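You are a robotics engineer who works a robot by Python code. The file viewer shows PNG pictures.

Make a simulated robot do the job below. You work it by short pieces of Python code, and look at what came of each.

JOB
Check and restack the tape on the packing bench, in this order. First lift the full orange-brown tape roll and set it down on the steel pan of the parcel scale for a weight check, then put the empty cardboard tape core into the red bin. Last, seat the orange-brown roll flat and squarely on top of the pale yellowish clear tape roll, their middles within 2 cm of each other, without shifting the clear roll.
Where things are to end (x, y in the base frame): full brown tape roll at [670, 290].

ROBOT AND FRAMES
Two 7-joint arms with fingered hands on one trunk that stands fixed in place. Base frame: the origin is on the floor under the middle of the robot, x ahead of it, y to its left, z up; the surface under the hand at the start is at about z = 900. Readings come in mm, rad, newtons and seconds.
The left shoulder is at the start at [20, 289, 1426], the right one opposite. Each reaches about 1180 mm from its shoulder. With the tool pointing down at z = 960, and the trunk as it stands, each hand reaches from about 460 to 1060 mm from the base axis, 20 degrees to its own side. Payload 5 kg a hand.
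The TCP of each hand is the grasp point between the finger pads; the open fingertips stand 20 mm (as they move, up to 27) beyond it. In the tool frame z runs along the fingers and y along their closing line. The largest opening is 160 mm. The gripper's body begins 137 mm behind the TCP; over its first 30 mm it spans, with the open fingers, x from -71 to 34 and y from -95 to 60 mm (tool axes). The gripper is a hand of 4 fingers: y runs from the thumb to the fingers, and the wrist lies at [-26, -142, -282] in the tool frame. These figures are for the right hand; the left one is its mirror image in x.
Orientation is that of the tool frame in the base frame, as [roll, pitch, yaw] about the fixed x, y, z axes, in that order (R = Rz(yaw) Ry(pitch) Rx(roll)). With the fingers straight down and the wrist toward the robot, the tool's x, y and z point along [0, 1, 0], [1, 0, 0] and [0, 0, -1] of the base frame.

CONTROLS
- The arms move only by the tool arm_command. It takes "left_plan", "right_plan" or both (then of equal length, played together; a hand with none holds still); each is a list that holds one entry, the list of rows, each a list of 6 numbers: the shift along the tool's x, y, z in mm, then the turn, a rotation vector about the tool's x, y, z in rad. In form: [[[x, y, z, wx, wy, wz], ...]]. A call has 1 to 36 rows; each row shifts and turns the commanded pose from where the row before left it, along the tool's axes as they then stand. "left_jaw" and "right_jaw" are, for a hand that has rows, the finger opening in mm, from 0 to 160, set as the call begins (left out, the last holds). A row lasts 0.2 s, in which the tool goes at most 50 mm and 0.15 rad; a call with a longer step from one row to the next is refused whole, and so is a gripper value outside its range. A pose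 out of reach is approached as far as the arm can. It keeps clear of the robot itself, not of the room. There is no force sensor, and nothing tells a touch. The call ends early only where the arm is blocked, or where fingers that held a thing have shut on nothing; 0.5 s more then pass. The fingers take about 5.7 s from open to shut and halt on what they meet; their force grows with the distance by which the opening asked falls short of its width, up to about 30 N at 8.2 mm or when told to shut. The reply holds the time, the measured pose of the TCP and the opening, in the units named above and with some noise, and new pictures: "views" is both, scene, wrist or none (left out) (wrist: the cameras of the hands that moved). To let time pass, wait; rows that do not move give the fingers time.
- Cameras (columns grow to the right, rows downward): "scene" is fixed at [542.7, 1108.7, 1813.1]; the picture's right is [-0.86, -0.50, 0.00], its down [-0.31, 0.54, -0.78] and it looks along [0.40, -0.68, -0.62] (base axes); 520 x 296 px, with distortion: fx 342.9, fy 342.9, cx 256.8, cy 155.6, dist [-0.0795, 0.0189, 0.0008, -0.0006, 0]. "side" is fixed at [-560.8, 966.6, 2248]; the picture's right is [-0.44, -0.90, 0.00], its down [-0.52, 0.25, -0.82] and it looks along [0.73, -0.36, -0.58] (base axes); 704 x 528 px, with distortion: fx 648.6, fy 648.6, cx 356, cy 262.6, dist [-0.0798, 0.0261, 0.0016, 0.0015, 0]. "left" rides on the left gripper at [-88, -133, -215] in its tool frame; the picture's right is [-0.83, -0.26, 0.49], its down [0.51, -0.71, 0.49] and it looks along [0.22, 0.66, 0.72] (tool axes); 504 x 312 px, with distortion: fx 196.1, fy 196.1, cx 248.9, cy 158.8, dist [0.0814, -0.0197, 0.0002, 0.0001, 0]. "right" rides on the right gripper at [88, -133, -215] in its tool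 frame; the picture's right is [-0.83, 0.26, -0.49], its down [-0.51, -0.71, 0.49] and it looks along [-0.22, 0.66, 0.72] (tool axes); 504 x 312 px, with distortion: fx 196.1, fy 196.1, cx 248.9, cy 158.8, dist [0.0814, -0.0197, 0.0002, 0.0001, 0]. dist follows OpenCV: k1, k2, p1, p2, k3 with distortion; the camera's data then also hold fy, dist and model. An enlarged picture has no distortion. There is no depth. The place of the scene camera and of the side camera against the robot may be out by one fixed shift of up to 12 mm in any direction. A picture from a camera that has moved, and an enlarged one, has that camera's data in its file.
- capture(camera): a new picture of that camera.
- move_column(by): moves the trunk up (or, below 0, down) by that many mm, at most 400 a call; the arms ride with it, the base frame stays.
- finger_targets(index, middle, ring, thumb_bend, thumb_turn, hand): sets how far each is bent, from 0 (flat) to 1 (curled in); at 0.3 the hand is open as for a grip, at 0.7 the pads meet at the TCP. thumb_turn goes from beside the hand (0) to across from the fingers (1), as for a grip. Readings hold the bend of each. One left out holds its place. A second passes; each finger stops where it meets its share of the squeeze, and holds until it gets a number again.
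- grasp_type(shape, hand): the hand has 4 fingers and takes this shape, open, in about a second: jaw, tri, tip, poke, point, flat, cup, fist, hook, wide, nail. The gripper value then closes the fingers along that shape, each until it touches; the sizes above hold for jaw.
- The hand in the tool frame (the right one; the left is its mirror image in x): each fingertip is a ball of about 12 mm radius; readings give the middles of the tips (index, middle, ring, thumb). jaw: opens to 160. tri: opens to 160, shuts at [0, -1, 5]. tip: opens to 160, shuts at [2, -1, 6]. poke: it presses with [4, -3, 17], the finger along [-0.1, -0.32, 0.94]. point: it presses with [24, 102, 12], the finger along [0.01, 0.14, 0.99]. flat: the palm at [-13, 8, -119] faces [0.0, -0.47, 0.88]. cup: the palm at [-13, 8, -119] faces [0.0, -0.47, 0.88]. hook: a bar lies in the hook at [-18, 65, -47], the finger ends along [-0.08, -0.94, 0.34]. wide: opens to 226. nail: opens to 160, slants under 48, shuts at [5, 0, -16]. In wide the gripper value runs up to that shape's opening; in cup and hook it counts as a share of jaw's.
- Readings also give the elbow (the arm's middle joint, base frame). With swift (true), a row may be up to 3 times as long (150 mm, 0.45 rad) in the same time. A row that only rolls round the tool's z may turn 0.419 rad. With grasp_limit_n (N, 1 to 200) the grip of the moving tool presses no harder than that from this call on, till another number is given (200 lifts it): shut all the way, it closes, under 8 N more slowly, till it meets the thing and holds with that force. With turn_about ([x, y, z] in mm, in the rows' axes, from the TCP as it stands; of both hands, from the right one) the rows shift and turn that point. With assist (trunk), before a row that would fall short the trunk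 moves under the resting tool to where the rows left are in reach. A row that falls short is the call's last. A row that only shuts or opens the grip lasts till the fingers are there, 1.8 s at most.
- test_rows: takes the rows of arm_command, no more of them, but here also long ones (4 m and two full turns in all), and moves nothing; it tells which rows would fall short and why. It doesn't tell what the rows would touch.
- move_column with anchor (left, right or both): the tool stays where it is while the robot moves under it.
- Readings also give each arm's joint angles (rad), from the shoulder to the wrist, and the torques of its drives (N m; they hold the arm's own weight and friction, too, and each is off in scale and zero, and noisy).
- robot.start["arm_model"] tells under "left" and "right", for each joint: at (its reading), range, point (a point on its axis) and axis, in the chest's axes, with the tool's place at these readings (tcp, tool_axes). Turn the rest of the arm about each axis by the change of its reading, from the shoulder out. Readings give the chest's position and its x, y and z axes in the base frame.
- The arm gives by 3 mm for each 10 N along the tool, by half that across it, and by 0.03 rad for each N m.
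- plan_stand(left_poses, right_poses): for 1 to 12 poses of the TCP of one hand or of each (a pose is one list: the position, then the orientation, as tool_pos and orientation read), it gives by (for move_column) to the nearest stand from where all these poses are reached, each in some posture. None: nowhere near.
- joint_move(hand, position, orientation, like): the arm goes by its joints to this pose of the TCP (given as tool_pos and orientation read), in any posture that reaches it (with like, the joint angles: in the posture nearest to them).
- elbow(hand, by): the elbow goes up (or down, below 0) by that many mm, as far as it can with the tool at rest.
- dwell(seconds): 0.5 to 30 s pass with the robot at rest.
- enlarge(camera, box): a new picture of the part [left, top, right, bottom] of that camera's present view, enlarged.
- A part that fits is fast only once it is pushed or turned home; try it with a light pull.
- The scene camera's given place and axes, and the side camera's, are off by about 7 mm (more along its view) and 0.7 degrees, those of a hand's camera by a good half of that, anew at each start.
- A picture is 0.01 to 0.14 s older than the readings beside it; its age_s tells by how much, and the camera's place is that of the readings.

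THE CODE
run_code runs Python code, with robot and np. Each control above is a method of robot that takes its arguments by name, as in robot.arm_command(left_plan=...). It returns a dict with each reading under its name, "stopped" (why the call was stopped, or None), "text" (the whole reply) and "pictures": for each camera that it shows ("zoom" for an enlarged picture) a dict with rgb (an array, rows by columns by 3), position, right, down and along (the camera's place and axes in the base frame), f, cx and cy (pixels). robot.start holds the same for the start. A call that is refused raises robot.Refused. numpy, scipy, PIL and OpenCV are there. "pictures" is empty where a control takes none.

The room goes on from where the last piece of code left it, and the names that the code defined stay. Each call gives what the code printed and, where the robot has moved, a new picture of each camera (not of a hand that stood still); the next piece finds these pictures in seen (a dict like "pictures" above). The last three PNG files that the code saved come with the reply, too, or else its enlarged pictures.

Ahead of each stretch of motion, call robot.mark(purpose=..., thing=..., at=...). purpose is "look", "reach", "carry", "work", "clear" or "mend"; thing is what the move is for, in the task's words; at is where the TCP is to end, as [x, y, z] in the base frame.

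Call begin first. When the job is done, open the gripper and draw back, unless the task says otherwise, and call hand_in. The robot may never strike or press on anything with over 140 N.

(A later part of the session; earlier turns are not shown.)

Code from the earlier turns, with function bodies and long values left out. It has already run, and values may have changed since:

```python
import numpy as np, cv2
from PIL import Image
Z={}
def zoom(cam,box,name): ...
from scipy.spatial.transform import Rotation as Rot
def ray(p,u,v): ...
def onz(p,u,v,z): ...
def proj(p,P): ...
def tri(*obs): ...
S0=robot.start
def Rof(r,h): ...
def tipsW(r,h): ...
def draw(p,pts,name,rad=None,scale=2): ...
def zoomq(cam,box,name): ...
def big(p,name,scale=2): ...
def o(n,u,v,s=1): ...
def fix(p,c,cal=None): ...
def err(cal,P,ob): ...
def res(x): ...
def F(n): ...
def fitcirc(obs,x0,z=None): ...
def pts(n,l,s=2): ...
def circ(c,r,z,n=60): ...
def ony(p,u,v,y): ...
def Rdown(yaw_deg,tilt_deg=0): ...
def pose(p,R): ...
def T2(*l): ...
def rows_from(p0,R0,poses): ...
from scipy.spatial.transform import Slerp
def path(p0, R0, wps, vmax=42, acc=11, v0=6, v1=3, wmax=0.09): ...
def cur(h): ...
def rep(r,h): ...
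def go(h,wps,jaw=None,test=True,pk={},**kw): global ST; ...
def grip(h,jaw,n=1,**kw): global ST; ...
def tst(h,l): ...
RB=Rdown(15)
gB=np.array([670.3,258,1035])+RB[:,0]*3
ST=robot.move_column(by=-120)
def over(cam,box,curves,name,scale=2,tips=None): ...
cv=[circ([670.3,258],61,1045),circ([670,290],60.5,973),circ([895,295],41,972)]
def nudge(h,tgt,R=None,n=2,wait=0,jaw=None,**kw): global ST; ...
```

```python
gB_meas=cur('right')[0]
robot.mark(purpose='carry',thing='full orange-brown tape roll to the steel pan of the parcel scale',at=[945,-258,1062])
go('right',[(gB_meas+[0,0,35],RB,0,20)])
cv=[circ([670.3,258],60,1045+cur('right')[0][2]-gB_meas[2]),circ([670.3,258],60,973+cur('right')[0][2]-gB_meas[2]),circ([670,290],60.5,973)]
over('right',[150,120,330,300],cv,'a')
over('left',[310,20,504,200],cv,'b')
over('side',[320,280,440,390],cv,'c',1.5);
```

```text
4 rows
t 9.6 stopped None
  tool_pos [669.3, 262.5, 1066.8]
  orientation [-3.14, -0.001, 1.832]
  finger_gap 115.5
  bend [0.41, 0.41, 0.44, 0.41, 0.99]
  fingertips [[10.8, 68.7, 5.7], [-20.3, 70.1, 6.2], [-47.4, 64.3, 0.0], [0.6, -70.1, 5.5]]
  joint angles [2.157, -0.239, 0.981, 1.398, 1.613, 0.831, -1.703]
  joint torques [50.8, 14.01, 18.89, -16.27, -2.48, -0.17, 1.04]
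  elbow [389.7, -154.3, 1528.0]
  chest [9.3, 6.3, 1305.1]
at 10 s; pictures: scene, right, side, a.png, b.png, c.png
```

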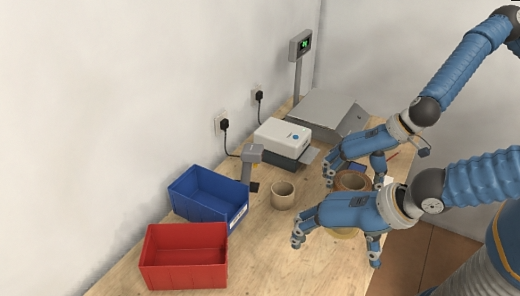

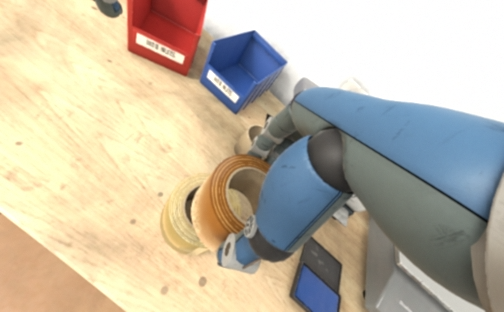

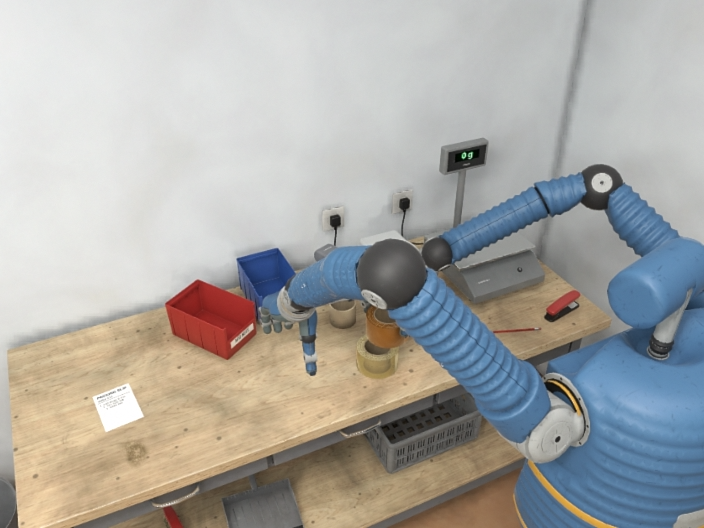

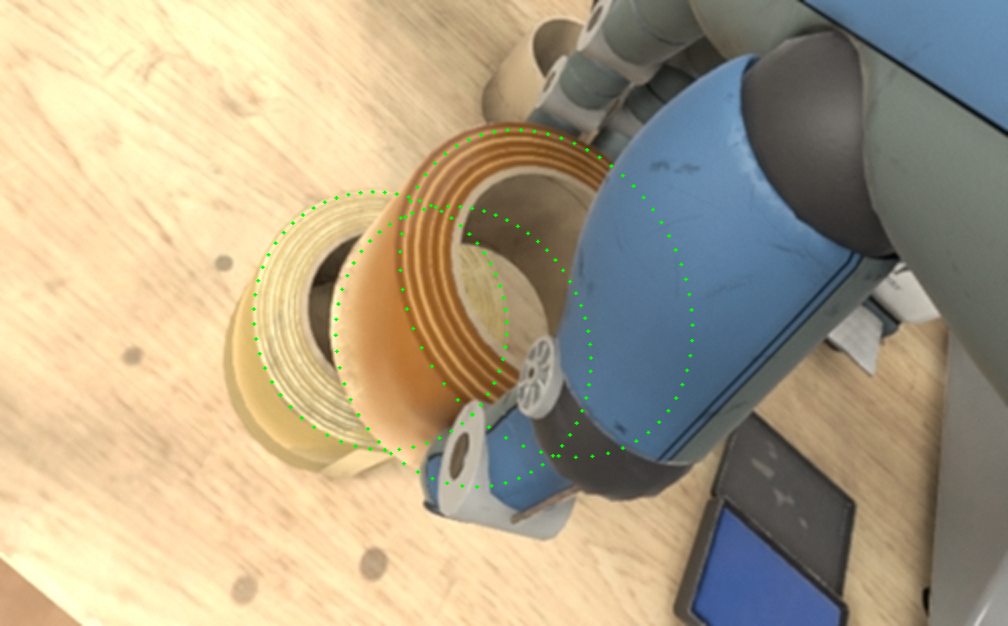

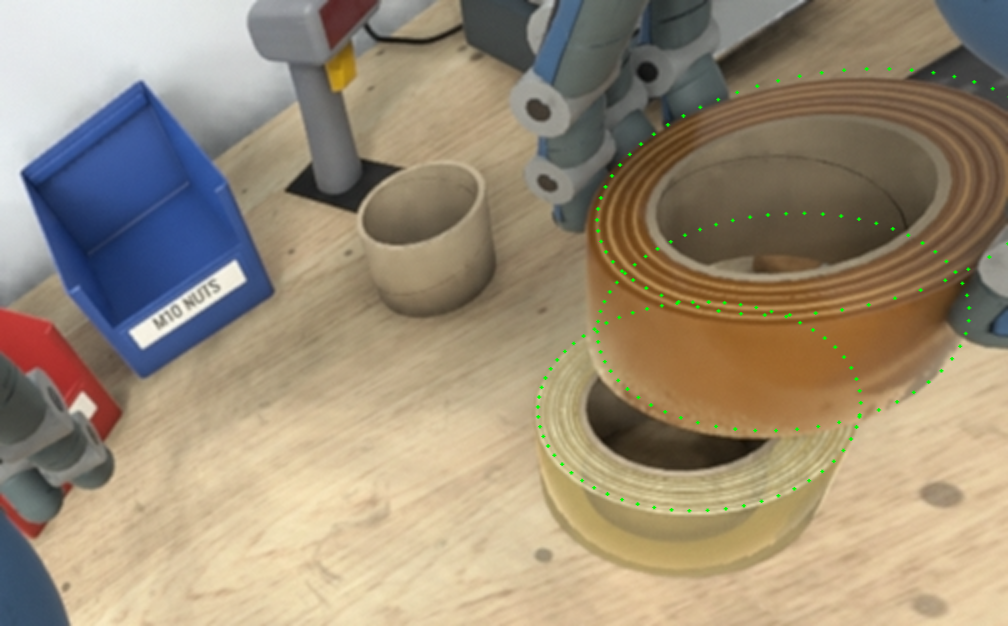

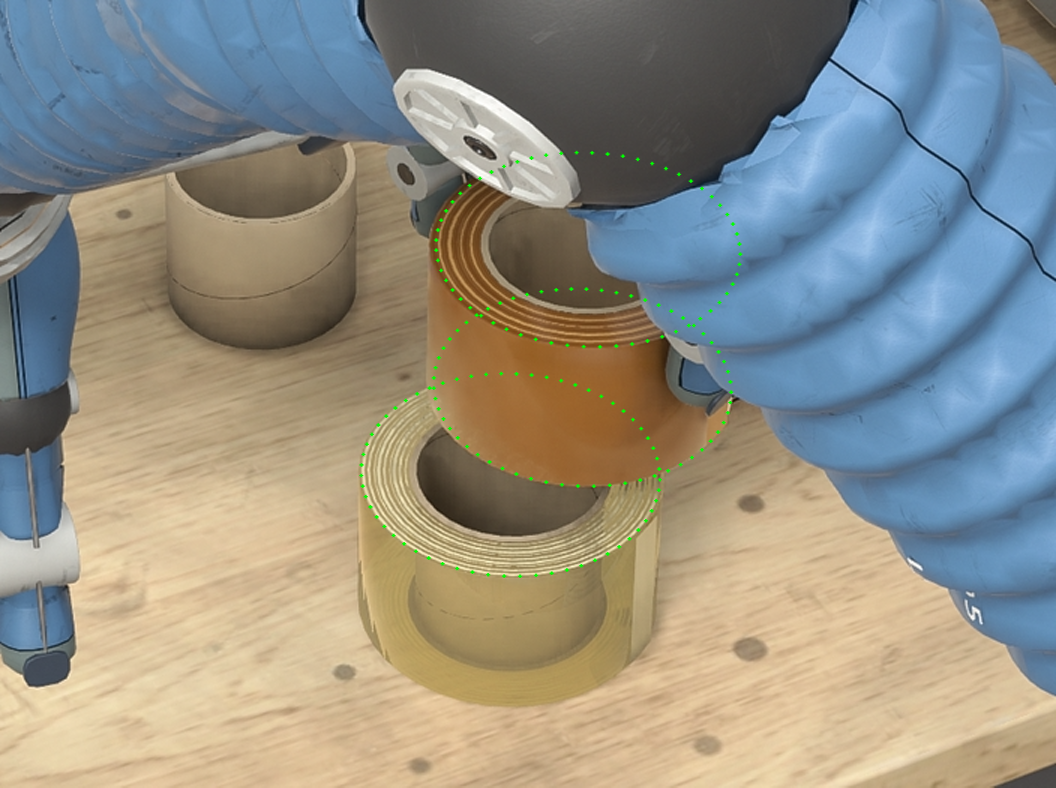

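```python
RS=Rdown(0)
go('right',[([740,90,1135],Rdown(10),90,42),([945,-258,1128],RS,(70,40),42),([945,-258,1070],RS,0,18)])
def heldcv():
    p,R=cur('right');out=[]
    for z in (1045,973):
        loc=(circ([670.3,258],60,z)-gB_meas)@RB
        out.append(p+loc@R.T)
    return out
print('bottom z',heldcv()[1][:,2].min(),heldcv()[1][:,2].max())
over('right',[130,100,350,312],heldcv(),'a')
over('scene',[255,60,395,160],heldcv(),'b')
over('side',[410,130,600,300],heldcv(),'c',1.5);
```

```text
20 rows
t 14.1 stopped None
  tool_pos [946.2, -258.7, 1072.2]
  orientation [3.14, 0.0, 1.573]
  finger_gap 115.0
  bend [0.41, 0.41, 0.44, 0.41, 0.99]
  fingertips [[10.8, 68.7, 5.7], [-19.2, 69.9, 5.8], [-47.4, 64.3, 0.0], [0.4, -70.7, 4.7]]
  joint angles [1.963, 0.41, 0.88, 1.079, 1.747, 0.756, -2.461]
  joint torques [64.99, -6.63, 21.32, -13.36, -0.95, -2.97, 1.14]
  elbow [418.7, -444.5, 1446.7]
  chest [11.2, 1.0, 1306.3]
bottom z 1012.6064380837298 1012.7972945126518
at 14 s; pictures: scene, right, side, a.png, b.png, c.png
```

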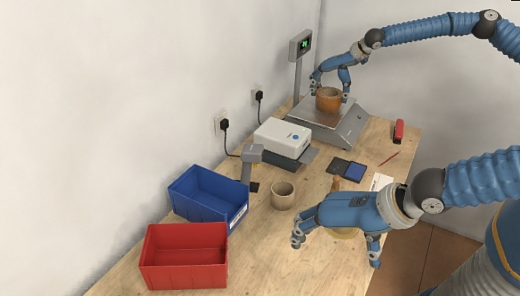

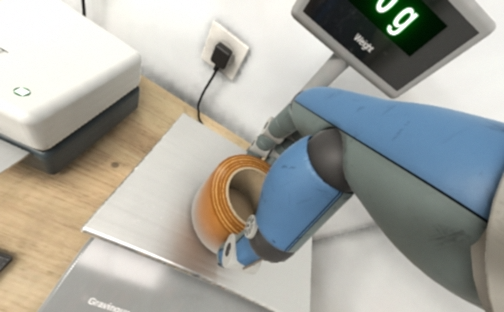

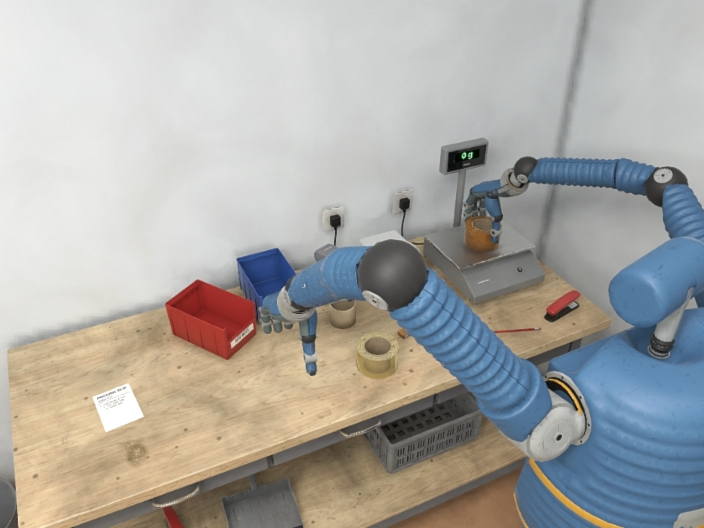

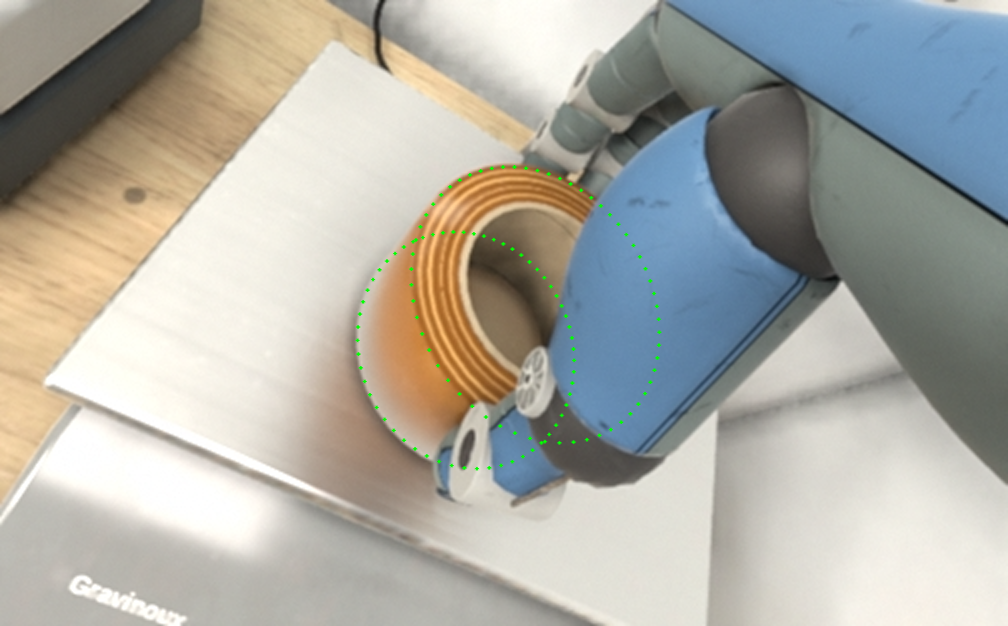

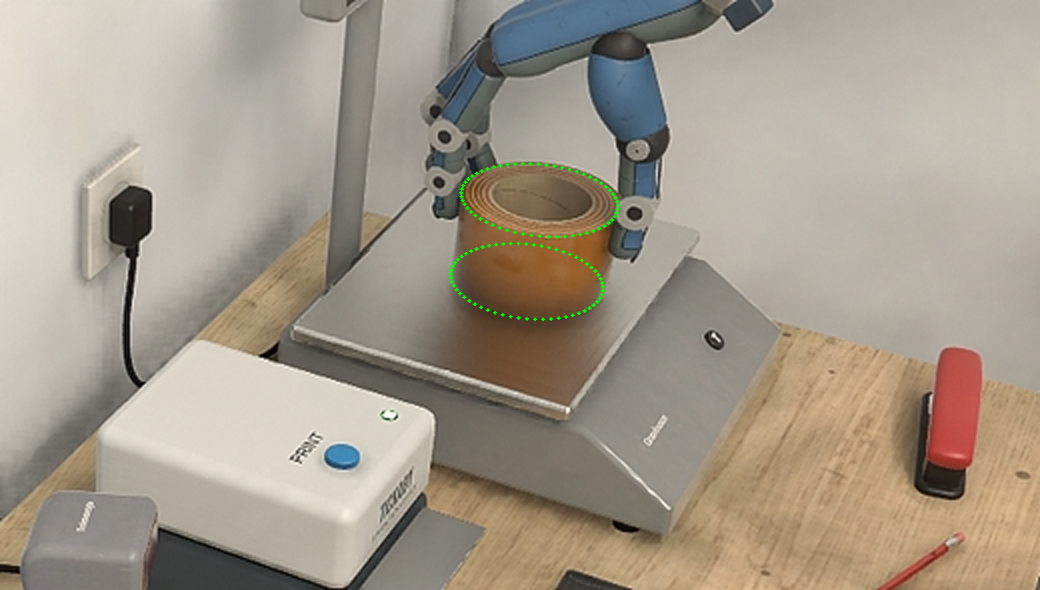

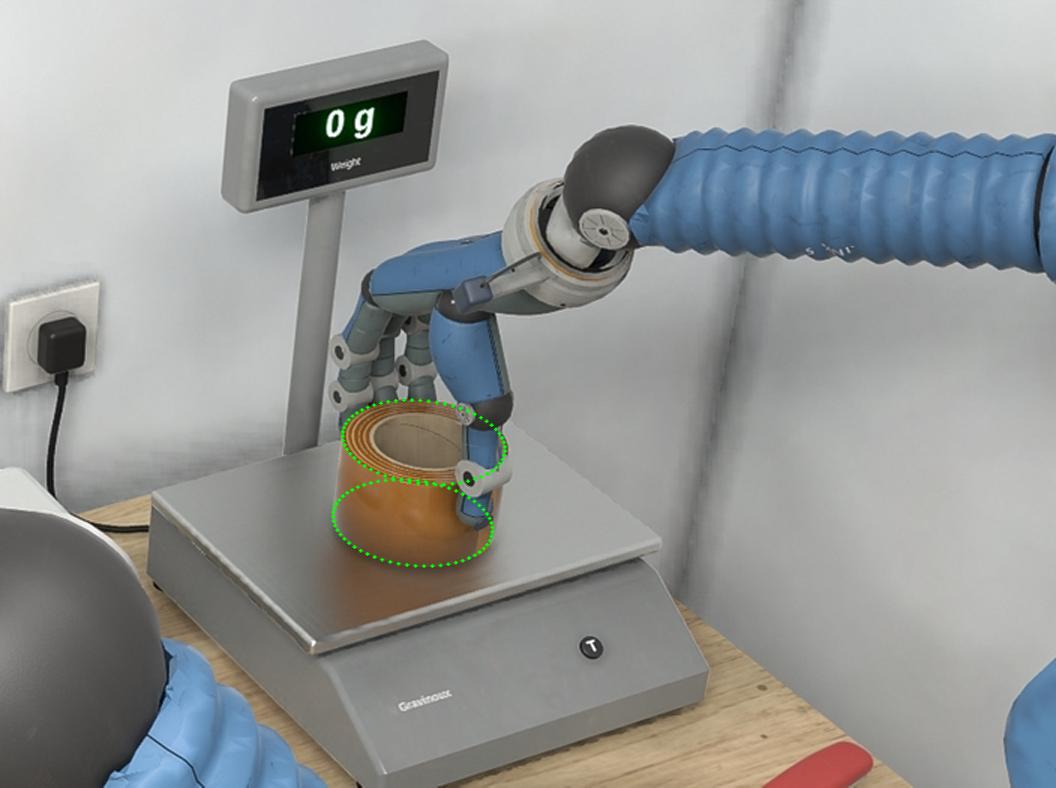

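```python
pa,pb,pc=fix(Z['tmp_a'],'right'),fix(Z['tmp_b'],'scene'),fix(Z['tmp_c'],'side')
zc=[tri((pa,50/2,381/2),(pb,568/2,408/2),(pc,313/1.5,643/1.5)),tri((pa,332/2,43/2),(pb,294/2,325/2),(pc,153/1.5,492/1.5))]
print(zc)
p,R=cur('right')
nudge('right',p+[0,0,-10],n=3)
over('side',[410,130,600,300],[],'c',1.5);
```

```text
[(array([ 858.3, -114.2, 1003.1]), [1.0, 1.3, 1.1]), (array([1080.7, -114. , 1004.2]), [0.7, 1.3, 1.4])]
t 14.9 stopped None
  tool_pos [946.7, -258.3, 1064.7]
  orientation [3.141, 0.0, 1.573]
  finger_gap 114.7
  bend [0.41, 0.41, 0.44, 0.42, 0.99]
  fingertips [[10.8, 68.7, 5.7], [-19.2, 69.9, 5.8], [-47.4, 64.3, 0.0], [0.4, -70.7, 4.7]]
  joint angles [1.951, 0.407, 0.878, 1.072, 1.744, 0.749, -2.461]
  joint torques [60.78, -7.37, 19.59, -11.91, -0.31, -2.41, 1.06]
  elbow [421.0, -441.2, 1443.8]
  chest [10.7, 1.1, 1306.3]
at 15 s; pictures: scene, right, side, c.png
```

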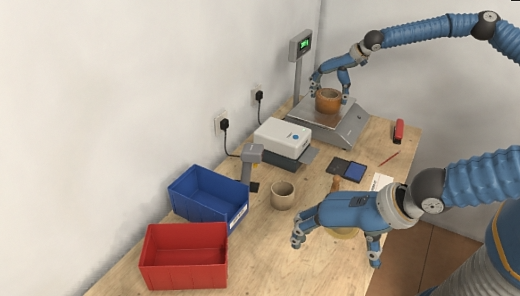

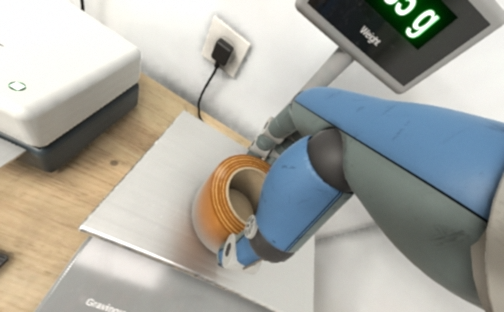

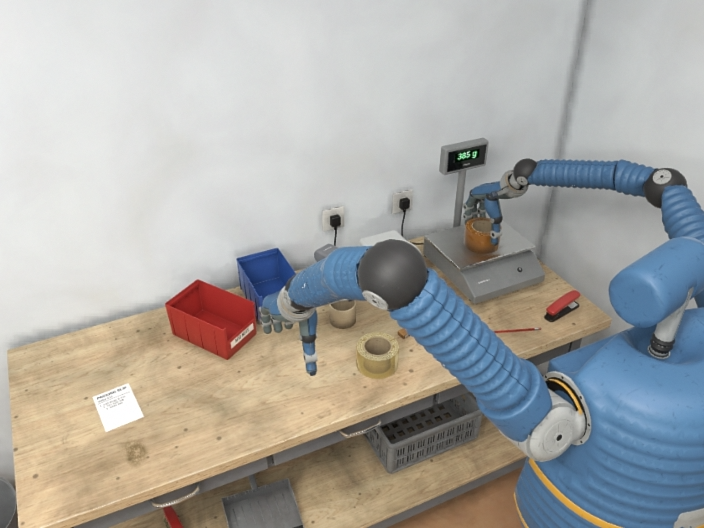

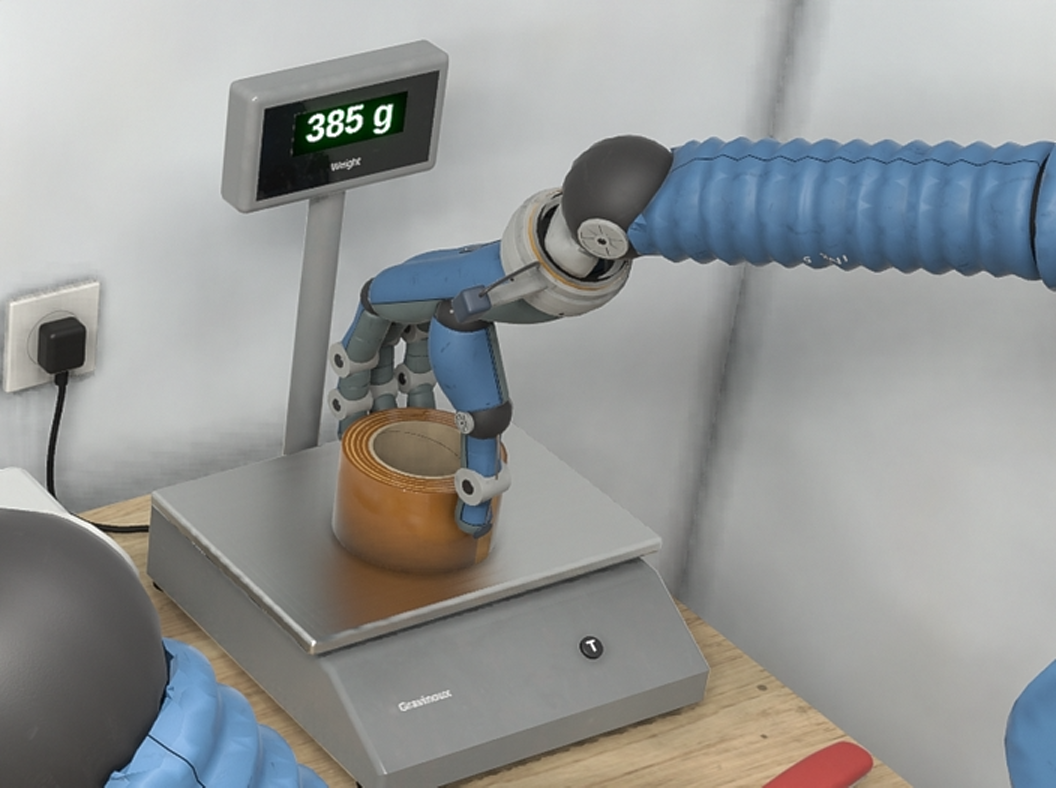

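```python
def release(h,jaw,wait,wps,**kw):
    global ST
    p,R=cur(h);rows=[[0]*6]*wait+rows_from(p,R,path(p,R,wps))
    print(len(rows),robot.test_rows(**{h+'_plan':[rows]})['text'][:60])
    ST=robot.arm_command(**{h+'_plan':[rows],h+'_jaw':jaw},**kw);rep(ST,h)
pS,_=cur('right')
robot.mark(purpose='clear',thing='full orange-brown tape roll on the parcel scale',at=[float(a) for a in pS+[0,0,65]])
release('right',150,5,[(pS+[0,0,65],RS,0,25)])
over('side',[410,130,600,300],[circ([947.5,-260.7],60,1076)],'c',1.5)
cvk=[circ([895,295],41,972),circ([895,295],41,901),circ([670,290],60,973)]
over('side',[315,285,415,390],cvk,'a',1.5)
over('scene',[225,130,305,215],cvk,'b');
print(cur('left'))
```

```text
10 every row is in reach
right fingertips at the last pose, as 
t 18.5 stopped None
  tool_pos [946.6, -257.1, 1127.3]
  orientation [3.14, 0.0, 1.573]
  finger_gap 149.8
  bend [0.33, 0.33, 0.33, 0.32, 0.98]
  fingertips [[10.6, 86.8, 6.4], [-20.6, 86.9, 6.1], [-47.9, 88.4, 0.6], [0.3, -88.9, 4.3]]
  joint angles [2.005, 0.408, 0.923, 1.045, 1.785, 0.834, -2.52]
  joint torques [62.38, -8.49, 20.76, -12.89, -0.58, -2.59, 1.08]
  elbow [409.3, -440.0, 1468.5]
  chest [10.2, 2.0, 1304.5]
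(array([ 620.9,  552.5, 1116.6]), array([[-0.001,  1.   , -0.001],
       [ 1.   ,  0.001, -0.002],
       [-0.002, -0.001, -1.   ]]))
at 19 s; pictures: scene, right, side, c.png, a.png, b.png
```

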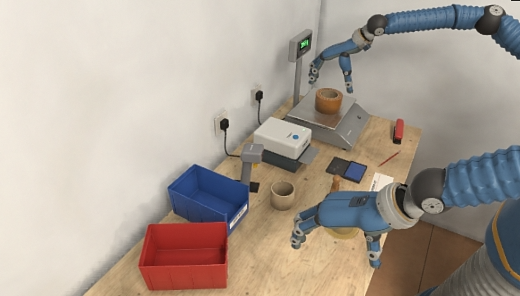

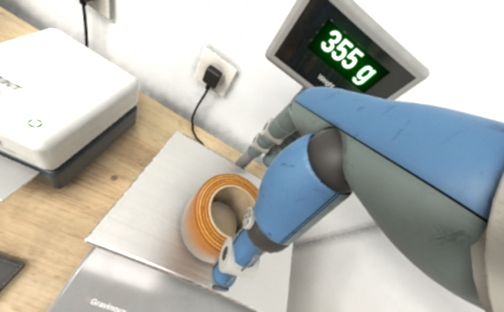

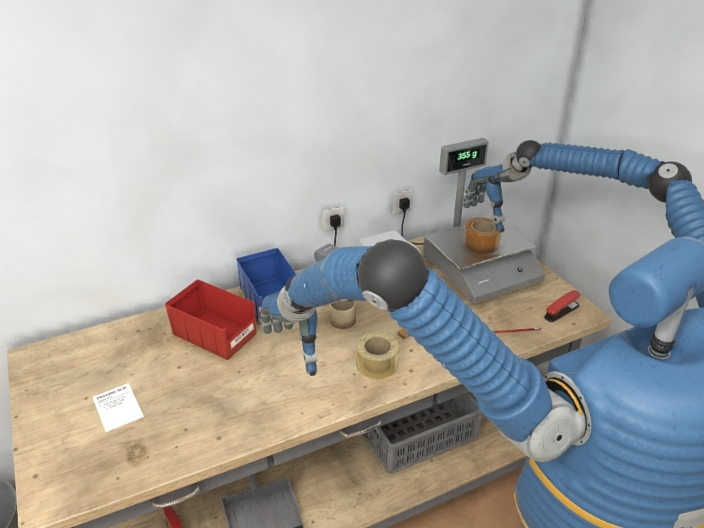

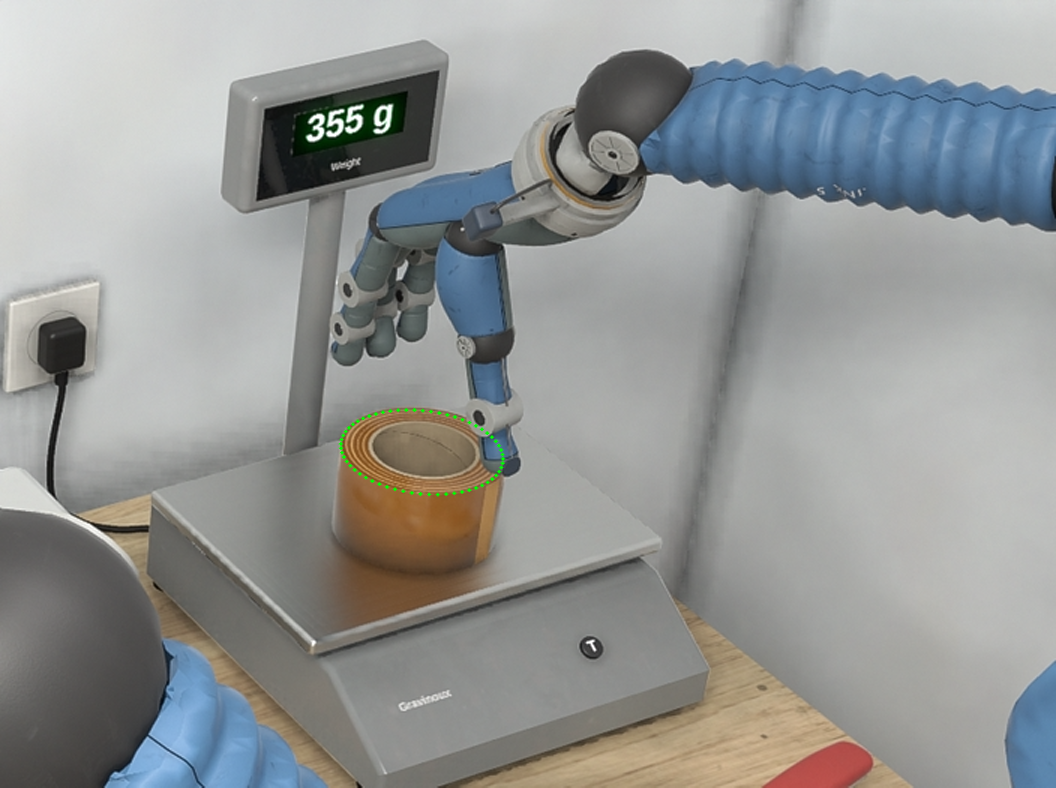

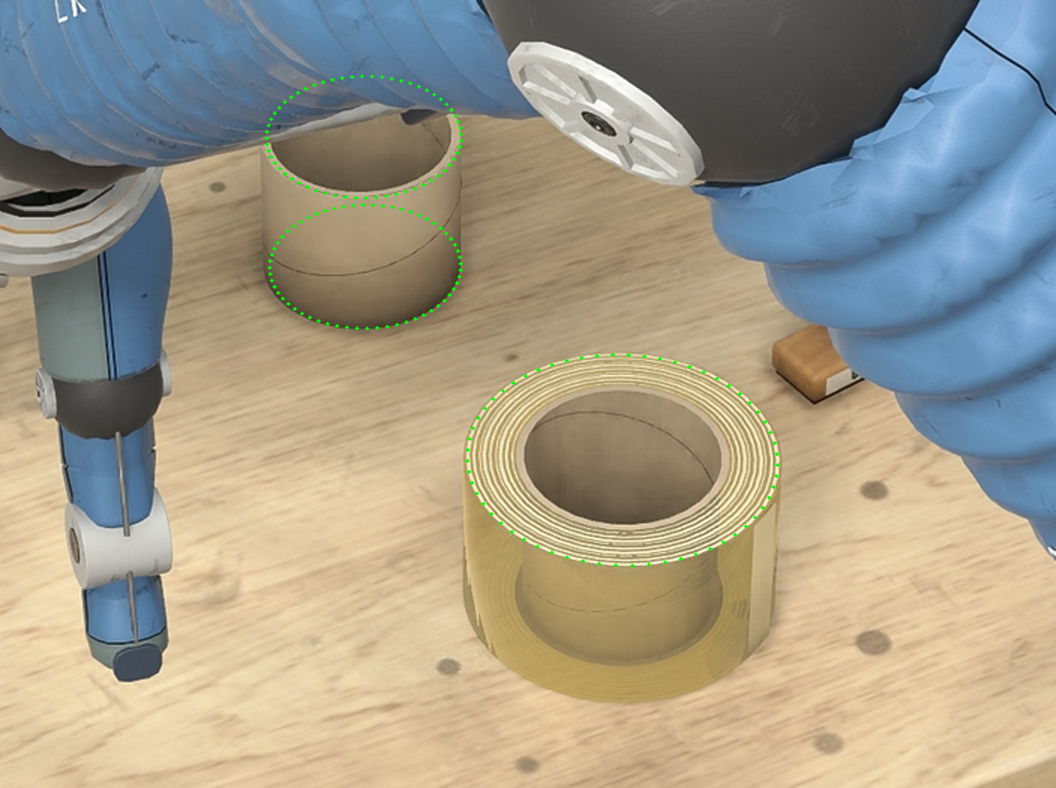

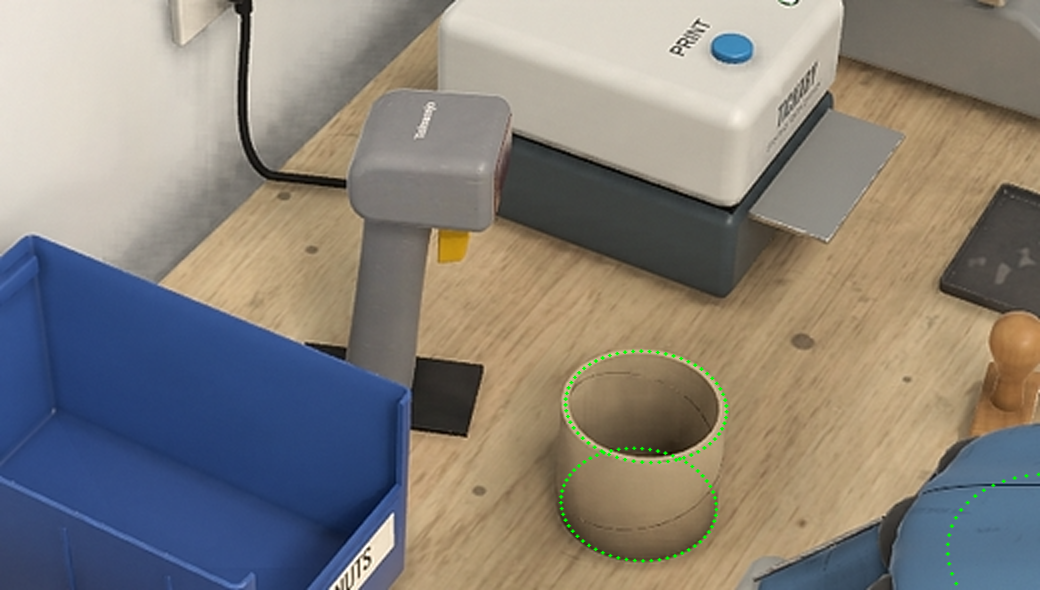

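```python
RK=Rdown(10,12);RN=Rdown(32,12)
gK=np.array([896,296,955.5])-RK[:,0]*3-np.array([1,0.2,0])
bF=np.array([915,621,0.]);bd=np.array([0.83,0.558,0]);bn=np.array([-0.558,0.83,0])
gN=bF+bd*98-bn*12+[0,0,960];print(gK,gN)
dz=np.zeros(3)
tst('left',[(gK-RK[:,2]*100,RK),(gK,RK),(gK-RK[:,2]*110,RK),([880,560,1105],RN),(gN+[-25,-17,120],RN),(gN+[0,0,60],RN),(gN+[0,0,-5],RN),(gN+[6,4,-5],RN)])
robot.mark(purpose='reach',thing='empty cardboard tape core',at=[float(a) for a in gK])
go('left',[(gK-RK[:,2]*115,RK,(90,55),42),(gK-RK[:,2]*4,RK,0,20)],jaw=110)
cvk=[circ([896,296],41.5,972),circ([896,296],41.5,901)]
over('left',[190,90,370,270],cvk,'a',2,tips=tipsW(ST,'left'))
over('scene',[235,130,325,215],cvk,'b',tips=tipsW(ST,'left'))
over('side',[290,255,400,345],cvk,'c',1.5,tips=tipsW(ST,'left'));
print(tipsW(ST,'left'),ST['right_tool_pos'])
```

```text
[895.521 292.846 955.5  ] [1003.036  665.724  960.   ]
every row is in reach
left fingertips at the last pose, as now bent (base frame): [[1091.0, 706.0, 972.0], [1076.0, 733.0, 971.0], [1060.0, 757.0, 977.0], [932.0, 620.0, 935.0]]
17 rows
t 23.3 stopped None
  tool_pos [894.9, 291.1, 960.9]
  orientation [2.931, -0.002, 1.745]
  finger_gap 112.0
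  bend [0.43, 0.42, 0.42, 0.42, 0.99]
  fingertips [[-9.8, 67.4, 6.6], [19.2, 66.2, 6.3], [47.4, 68.0, 0.1], [0.3, -68.9, 5.0]]
  joint angles [2.147, -0.18, -0.19, 1.531, -0.026, 0.211, 0.363]
  joint torques [40.59, 3.68, -9.02, -20.94, 0.68, 5.09, 0.67]
  elbow [408.3, 213.9, 1517.8]
  chest [12.9, -0.9, 1305.3]
[[962.873 293.096 968.515]
 [956.63  321.443 968.616]
 [952.201 349.284 975.112]
 [829.513 279.936 941.608]] [946.6, -259.2, 1126.7]
at 23 s; pictures: scene, left, side, a.png, b.png, c.png
```

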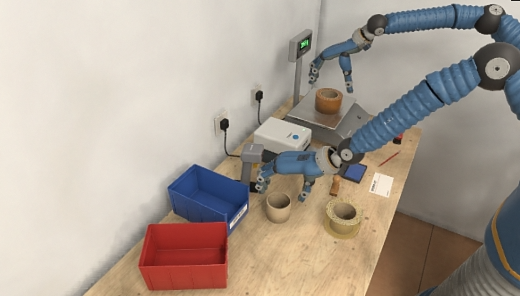

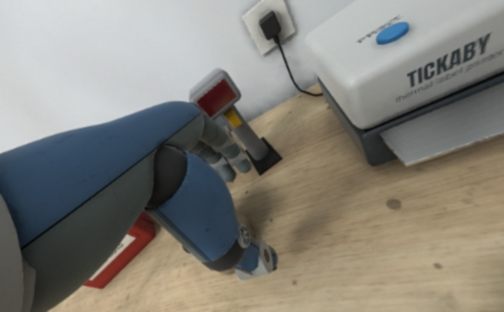

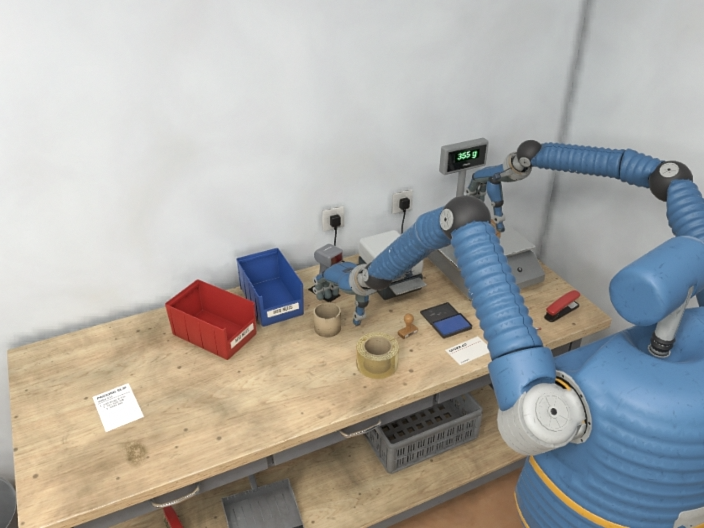

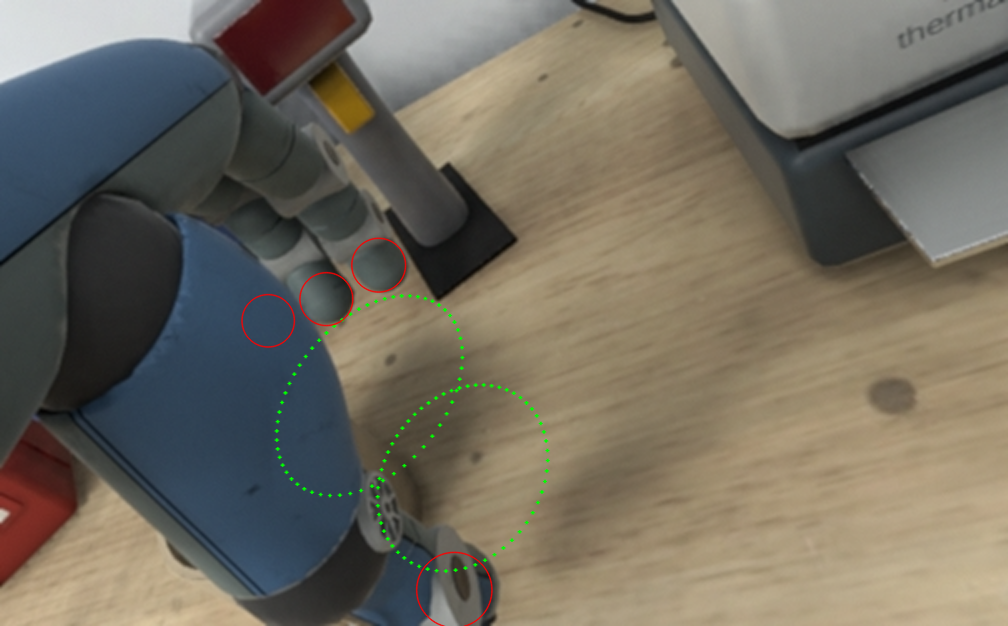

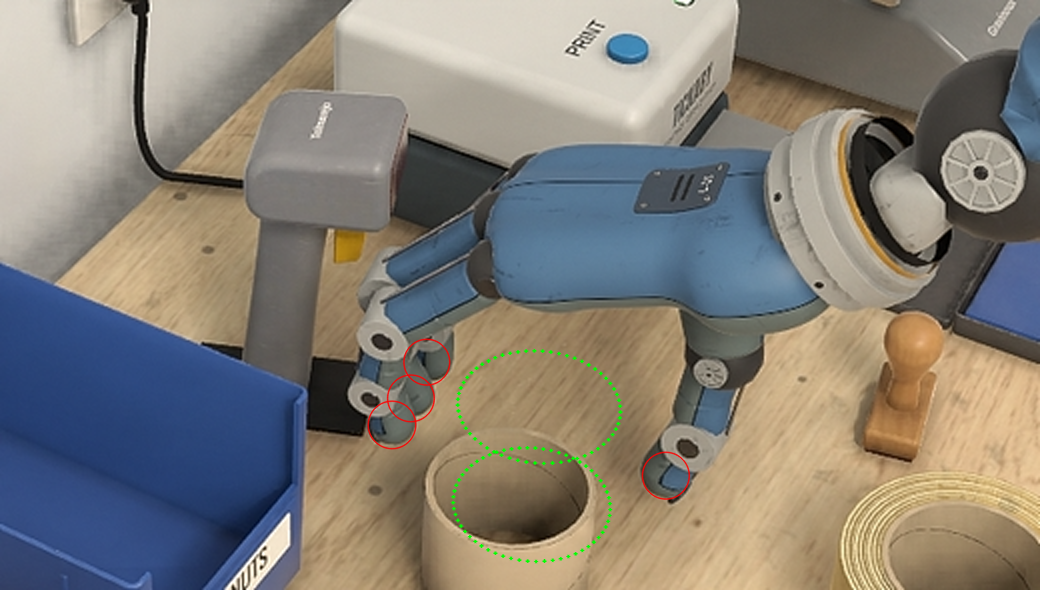

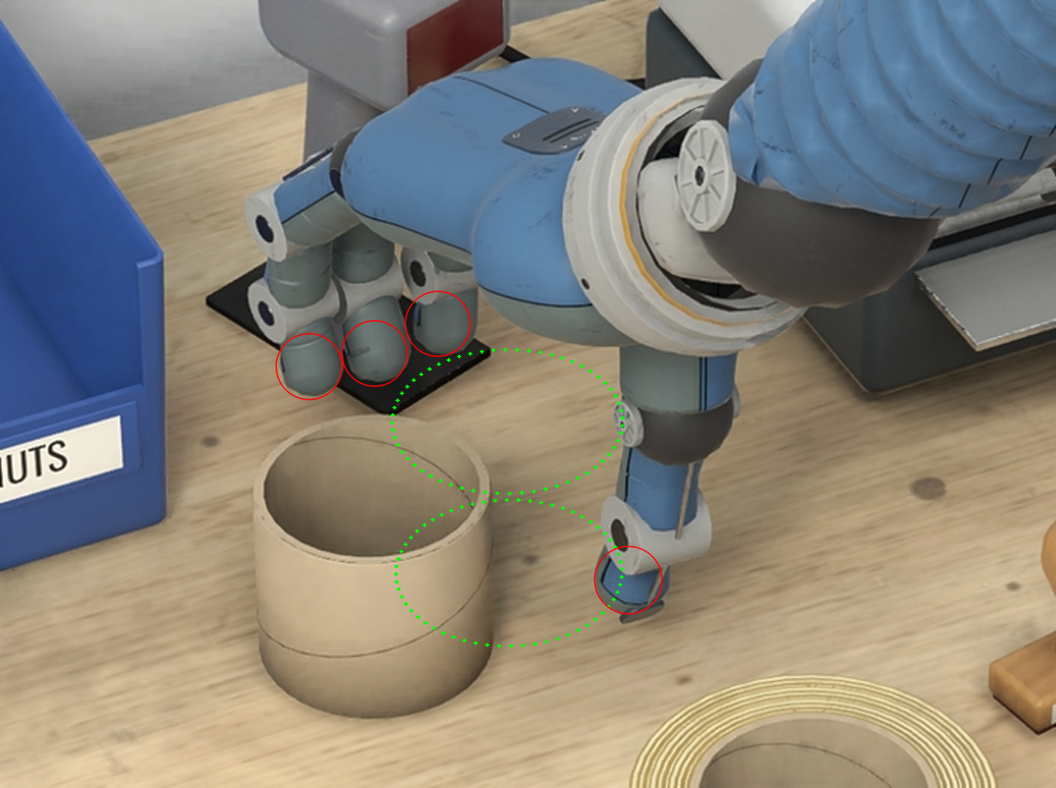

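```python
pb,pc=fix(Z['tmp_b'],'scene'),fix(Z['tmp_c'],'side')
Z['s9']=Z['tmp_c'];Z['c9']=Z['tmp_b']
ko=pts('s9',[(253,495),(370,417),(491,488),(372,563)],1.5)+pts('c9',[(424,487),(505,428),(596,492),(512,549)],2)
print(fitcirc(ko,[880,350,972,41]),fitcirc(ko,[880,350,972,41],972))
for c in ['side','scene']:
    now=robot.capture(camera=c)['pictures'][c]['rgb'];old=S0['pictures'][c]['rgb']
    d=np.stack([cv2.cvtColor(old,cv2.COLOR_RGB2GRAY),cv2.cvtColor(now,cv2.COLOR_RGB2GRAY),cv2.cvtColor(now,cv2.COLOR_RGB2GRAY)],2)
    d=d[200:420,150:560] if c=='side' else d[90:296,120:420]
    Image.fromarray(cv2.resize(d,None,fx=3,fy=3,interpolation=cv2.INTER_CUBIC)).save('d_'+c+'.png')
now=zoomq('scene',[225,130,305,215],'c10')['rgb'];old=Z['c8']['rgb']
g=lambda a:cv2.cvtColor(a,cv2.COLOR_RGB2GRAY)
Image.fromarray(cv2.resize(np.stack([g(old),g(now),g(now)],2),None,fx=2,fy=2)).save('d3.png')
print(ST['text'])
```

```text
(array([881.9, 355.2, 971.8,  41.6]), np.float64(1.1)) (array([881.8, 355.3, 972. ,  41.6]), np.float64(1.2))
time: 23.3
left_tool_pos: [894.9, 291.1, 960.9]
left_orientation: [2.931, -0.002, 1.745]
left_finger_gap: 112.0
left_shape: jaw
left_bend: [0.43, 0.42, 0.42, 0.42, 0.99]
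left_fingertips: [[-9.8, 67.4, 6.6], [19.2, 66.2, 6.3], [47.4, 68.0, 0.1], [0.3, -68.9, 5.0]]
left_joint angles: [2.147, -0.18, -0.19, 1.531, -0.026, 0.211, 0.363]
left_joint torques: [40.59, 3.68, -9.02, -20.94, 0.68, 5.09, 0.67]
left_elbow: [408.3, 213.9, 1517.8]
right_tool_pos: [946.6, -259.2, 1126.7]
right_orientation: [3.14, -0.002, 1.573]
right_finger_gap: 149.8
right_shape: jaw
right_bend: [0.33, 0.33, 0.33, 0.32, 0.98]
right_fingertips: [[10.6, 86.8, 6.4], [-20.6, 86.9, 6.1], [-47.9, 88.4, 0.6], [0.3, -88.9, 4.3]]
right_joint angles: [2.012, 0.412, 0.922, 1.056, 1.78, 0.834, -2.512]
right_joint torques: [62.31, -7.63, 19.32, -13.19, -0.82, -2.66, 0.93]
right_elbow: [410.3, -441.3, 1468.4]
left joints allow a turn about the tool's z of: [1.745, -0.175]
trunk travel left (down, up): [-308.0, 382.0]
chest position: [12.9, -0.9, 1305.3]
chest axes: [[1.0, 0.0, -0.01], [0.0, 1.0, 0.0008], [0.01, -0.0008, 0.9999]]
at 23 s; pictures: d_side.png, d_scene.png, d3.png
```

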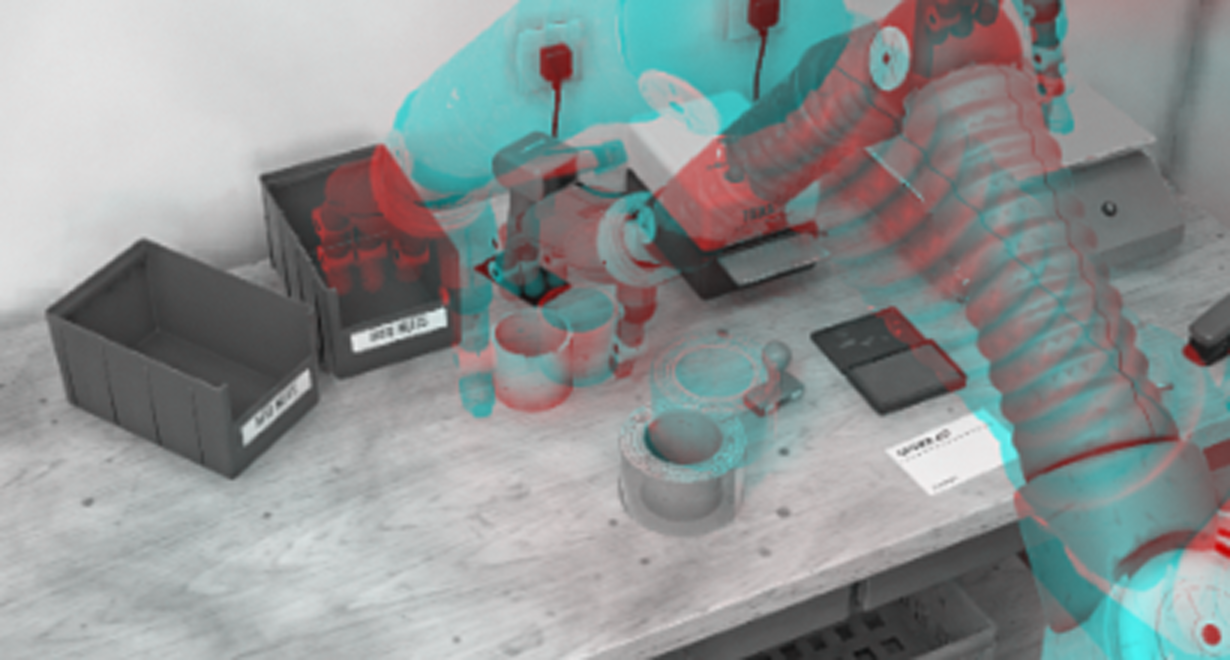

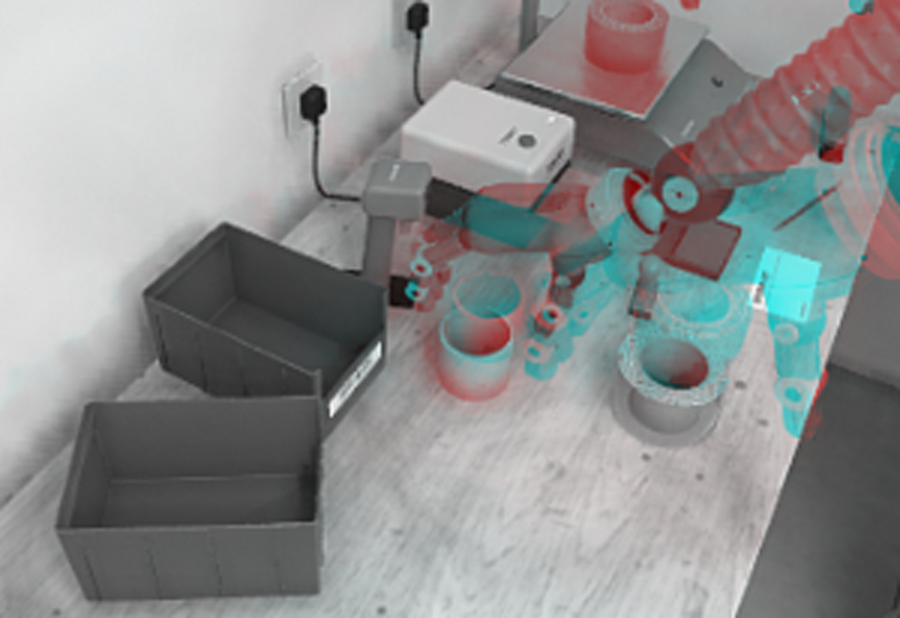

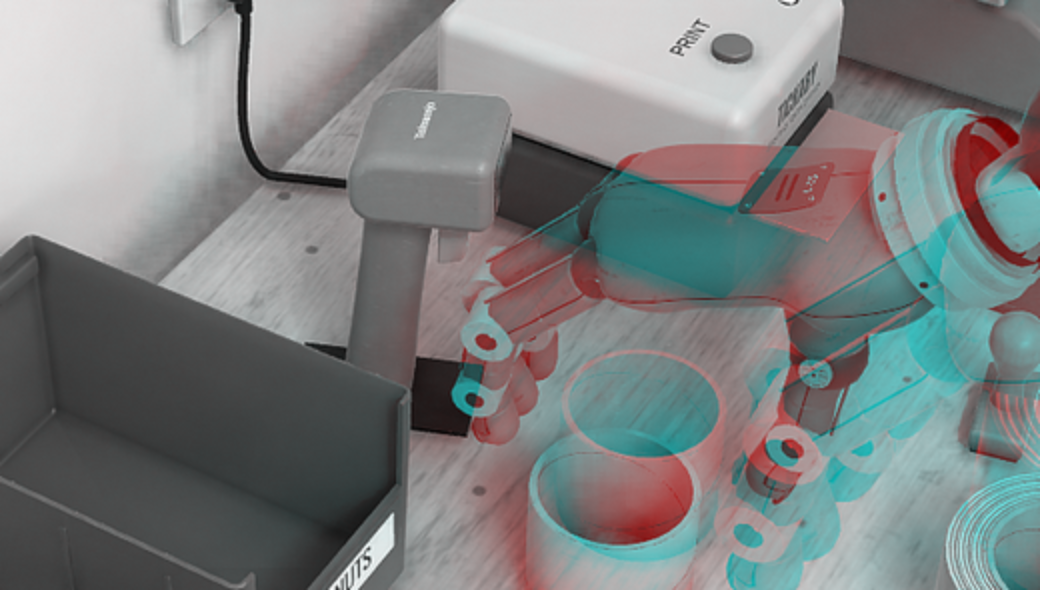

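```python
KC=np.array([881.8,355.3])
gK=np.array([*KC,955.5])-RK[:,0]*3-np.array([0.5,0.1,0])
robot.mark(purpose='mend',thing='empty cardboard tape core',at=[float(a) for a in gK])
go('left',[(gK,RK,0,12)],pk=dict(acc=5,v0=4))
cvk=[circ(KC,41.5,972),circ(KC,41.5,901)]
over('left',[190,90,370,270],cvk,'a',2,tips=tipsW(ST,'left'))
over('scene',[235,145,325,230],cvk,'b',tips=tipsW(ST,'left'))
over('side',[275,260,385,350],cvk,'c',1.5,tips=tipsW(ST,'left'));
print(tipsW(ST,'left'),np.linalg.norm(tipsW(ST,'left')[:,:2]-KC,axis=1),gK)
```

```text
7 rows
t 25.1 stopped None
  tool_pos [881.0, 352.6, 955.9]
  orientation [2.931, 0.0, 1.743]
  finger_gap 112.0
  bend [0.43, 0.42, 0.42, 0.42, 0.99]
  fingertips [[-9.8, 67.4, 6.6], [19.2, 66.2, 6.3], [47.4, 68.0, 0.1], [0.3, -68.9, 5.0]]
  joint angles [2.159, -0.047, -0.178, 1.569, -0.113, 0.262, 0.316]
  joint torques [40.54, 0.53, -7.26, -20.42, 0.78, 4.93, 0.75]
  elbow [412.2, 273.7, 1526.6]
  chest [13.2, -0.6, 1305.1]
[[948.975 354.475 963.535]
 [942.787 382.835 963.578]
 [938.413 410.697 970.017]
 [815.597 341.529 936.608]] [67.18  66.915 79.208 67.62 ] [881.821 352.246 955.5  ]
at 25 s; pictures: scene, left, side, a.png, b.png, c.png
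```

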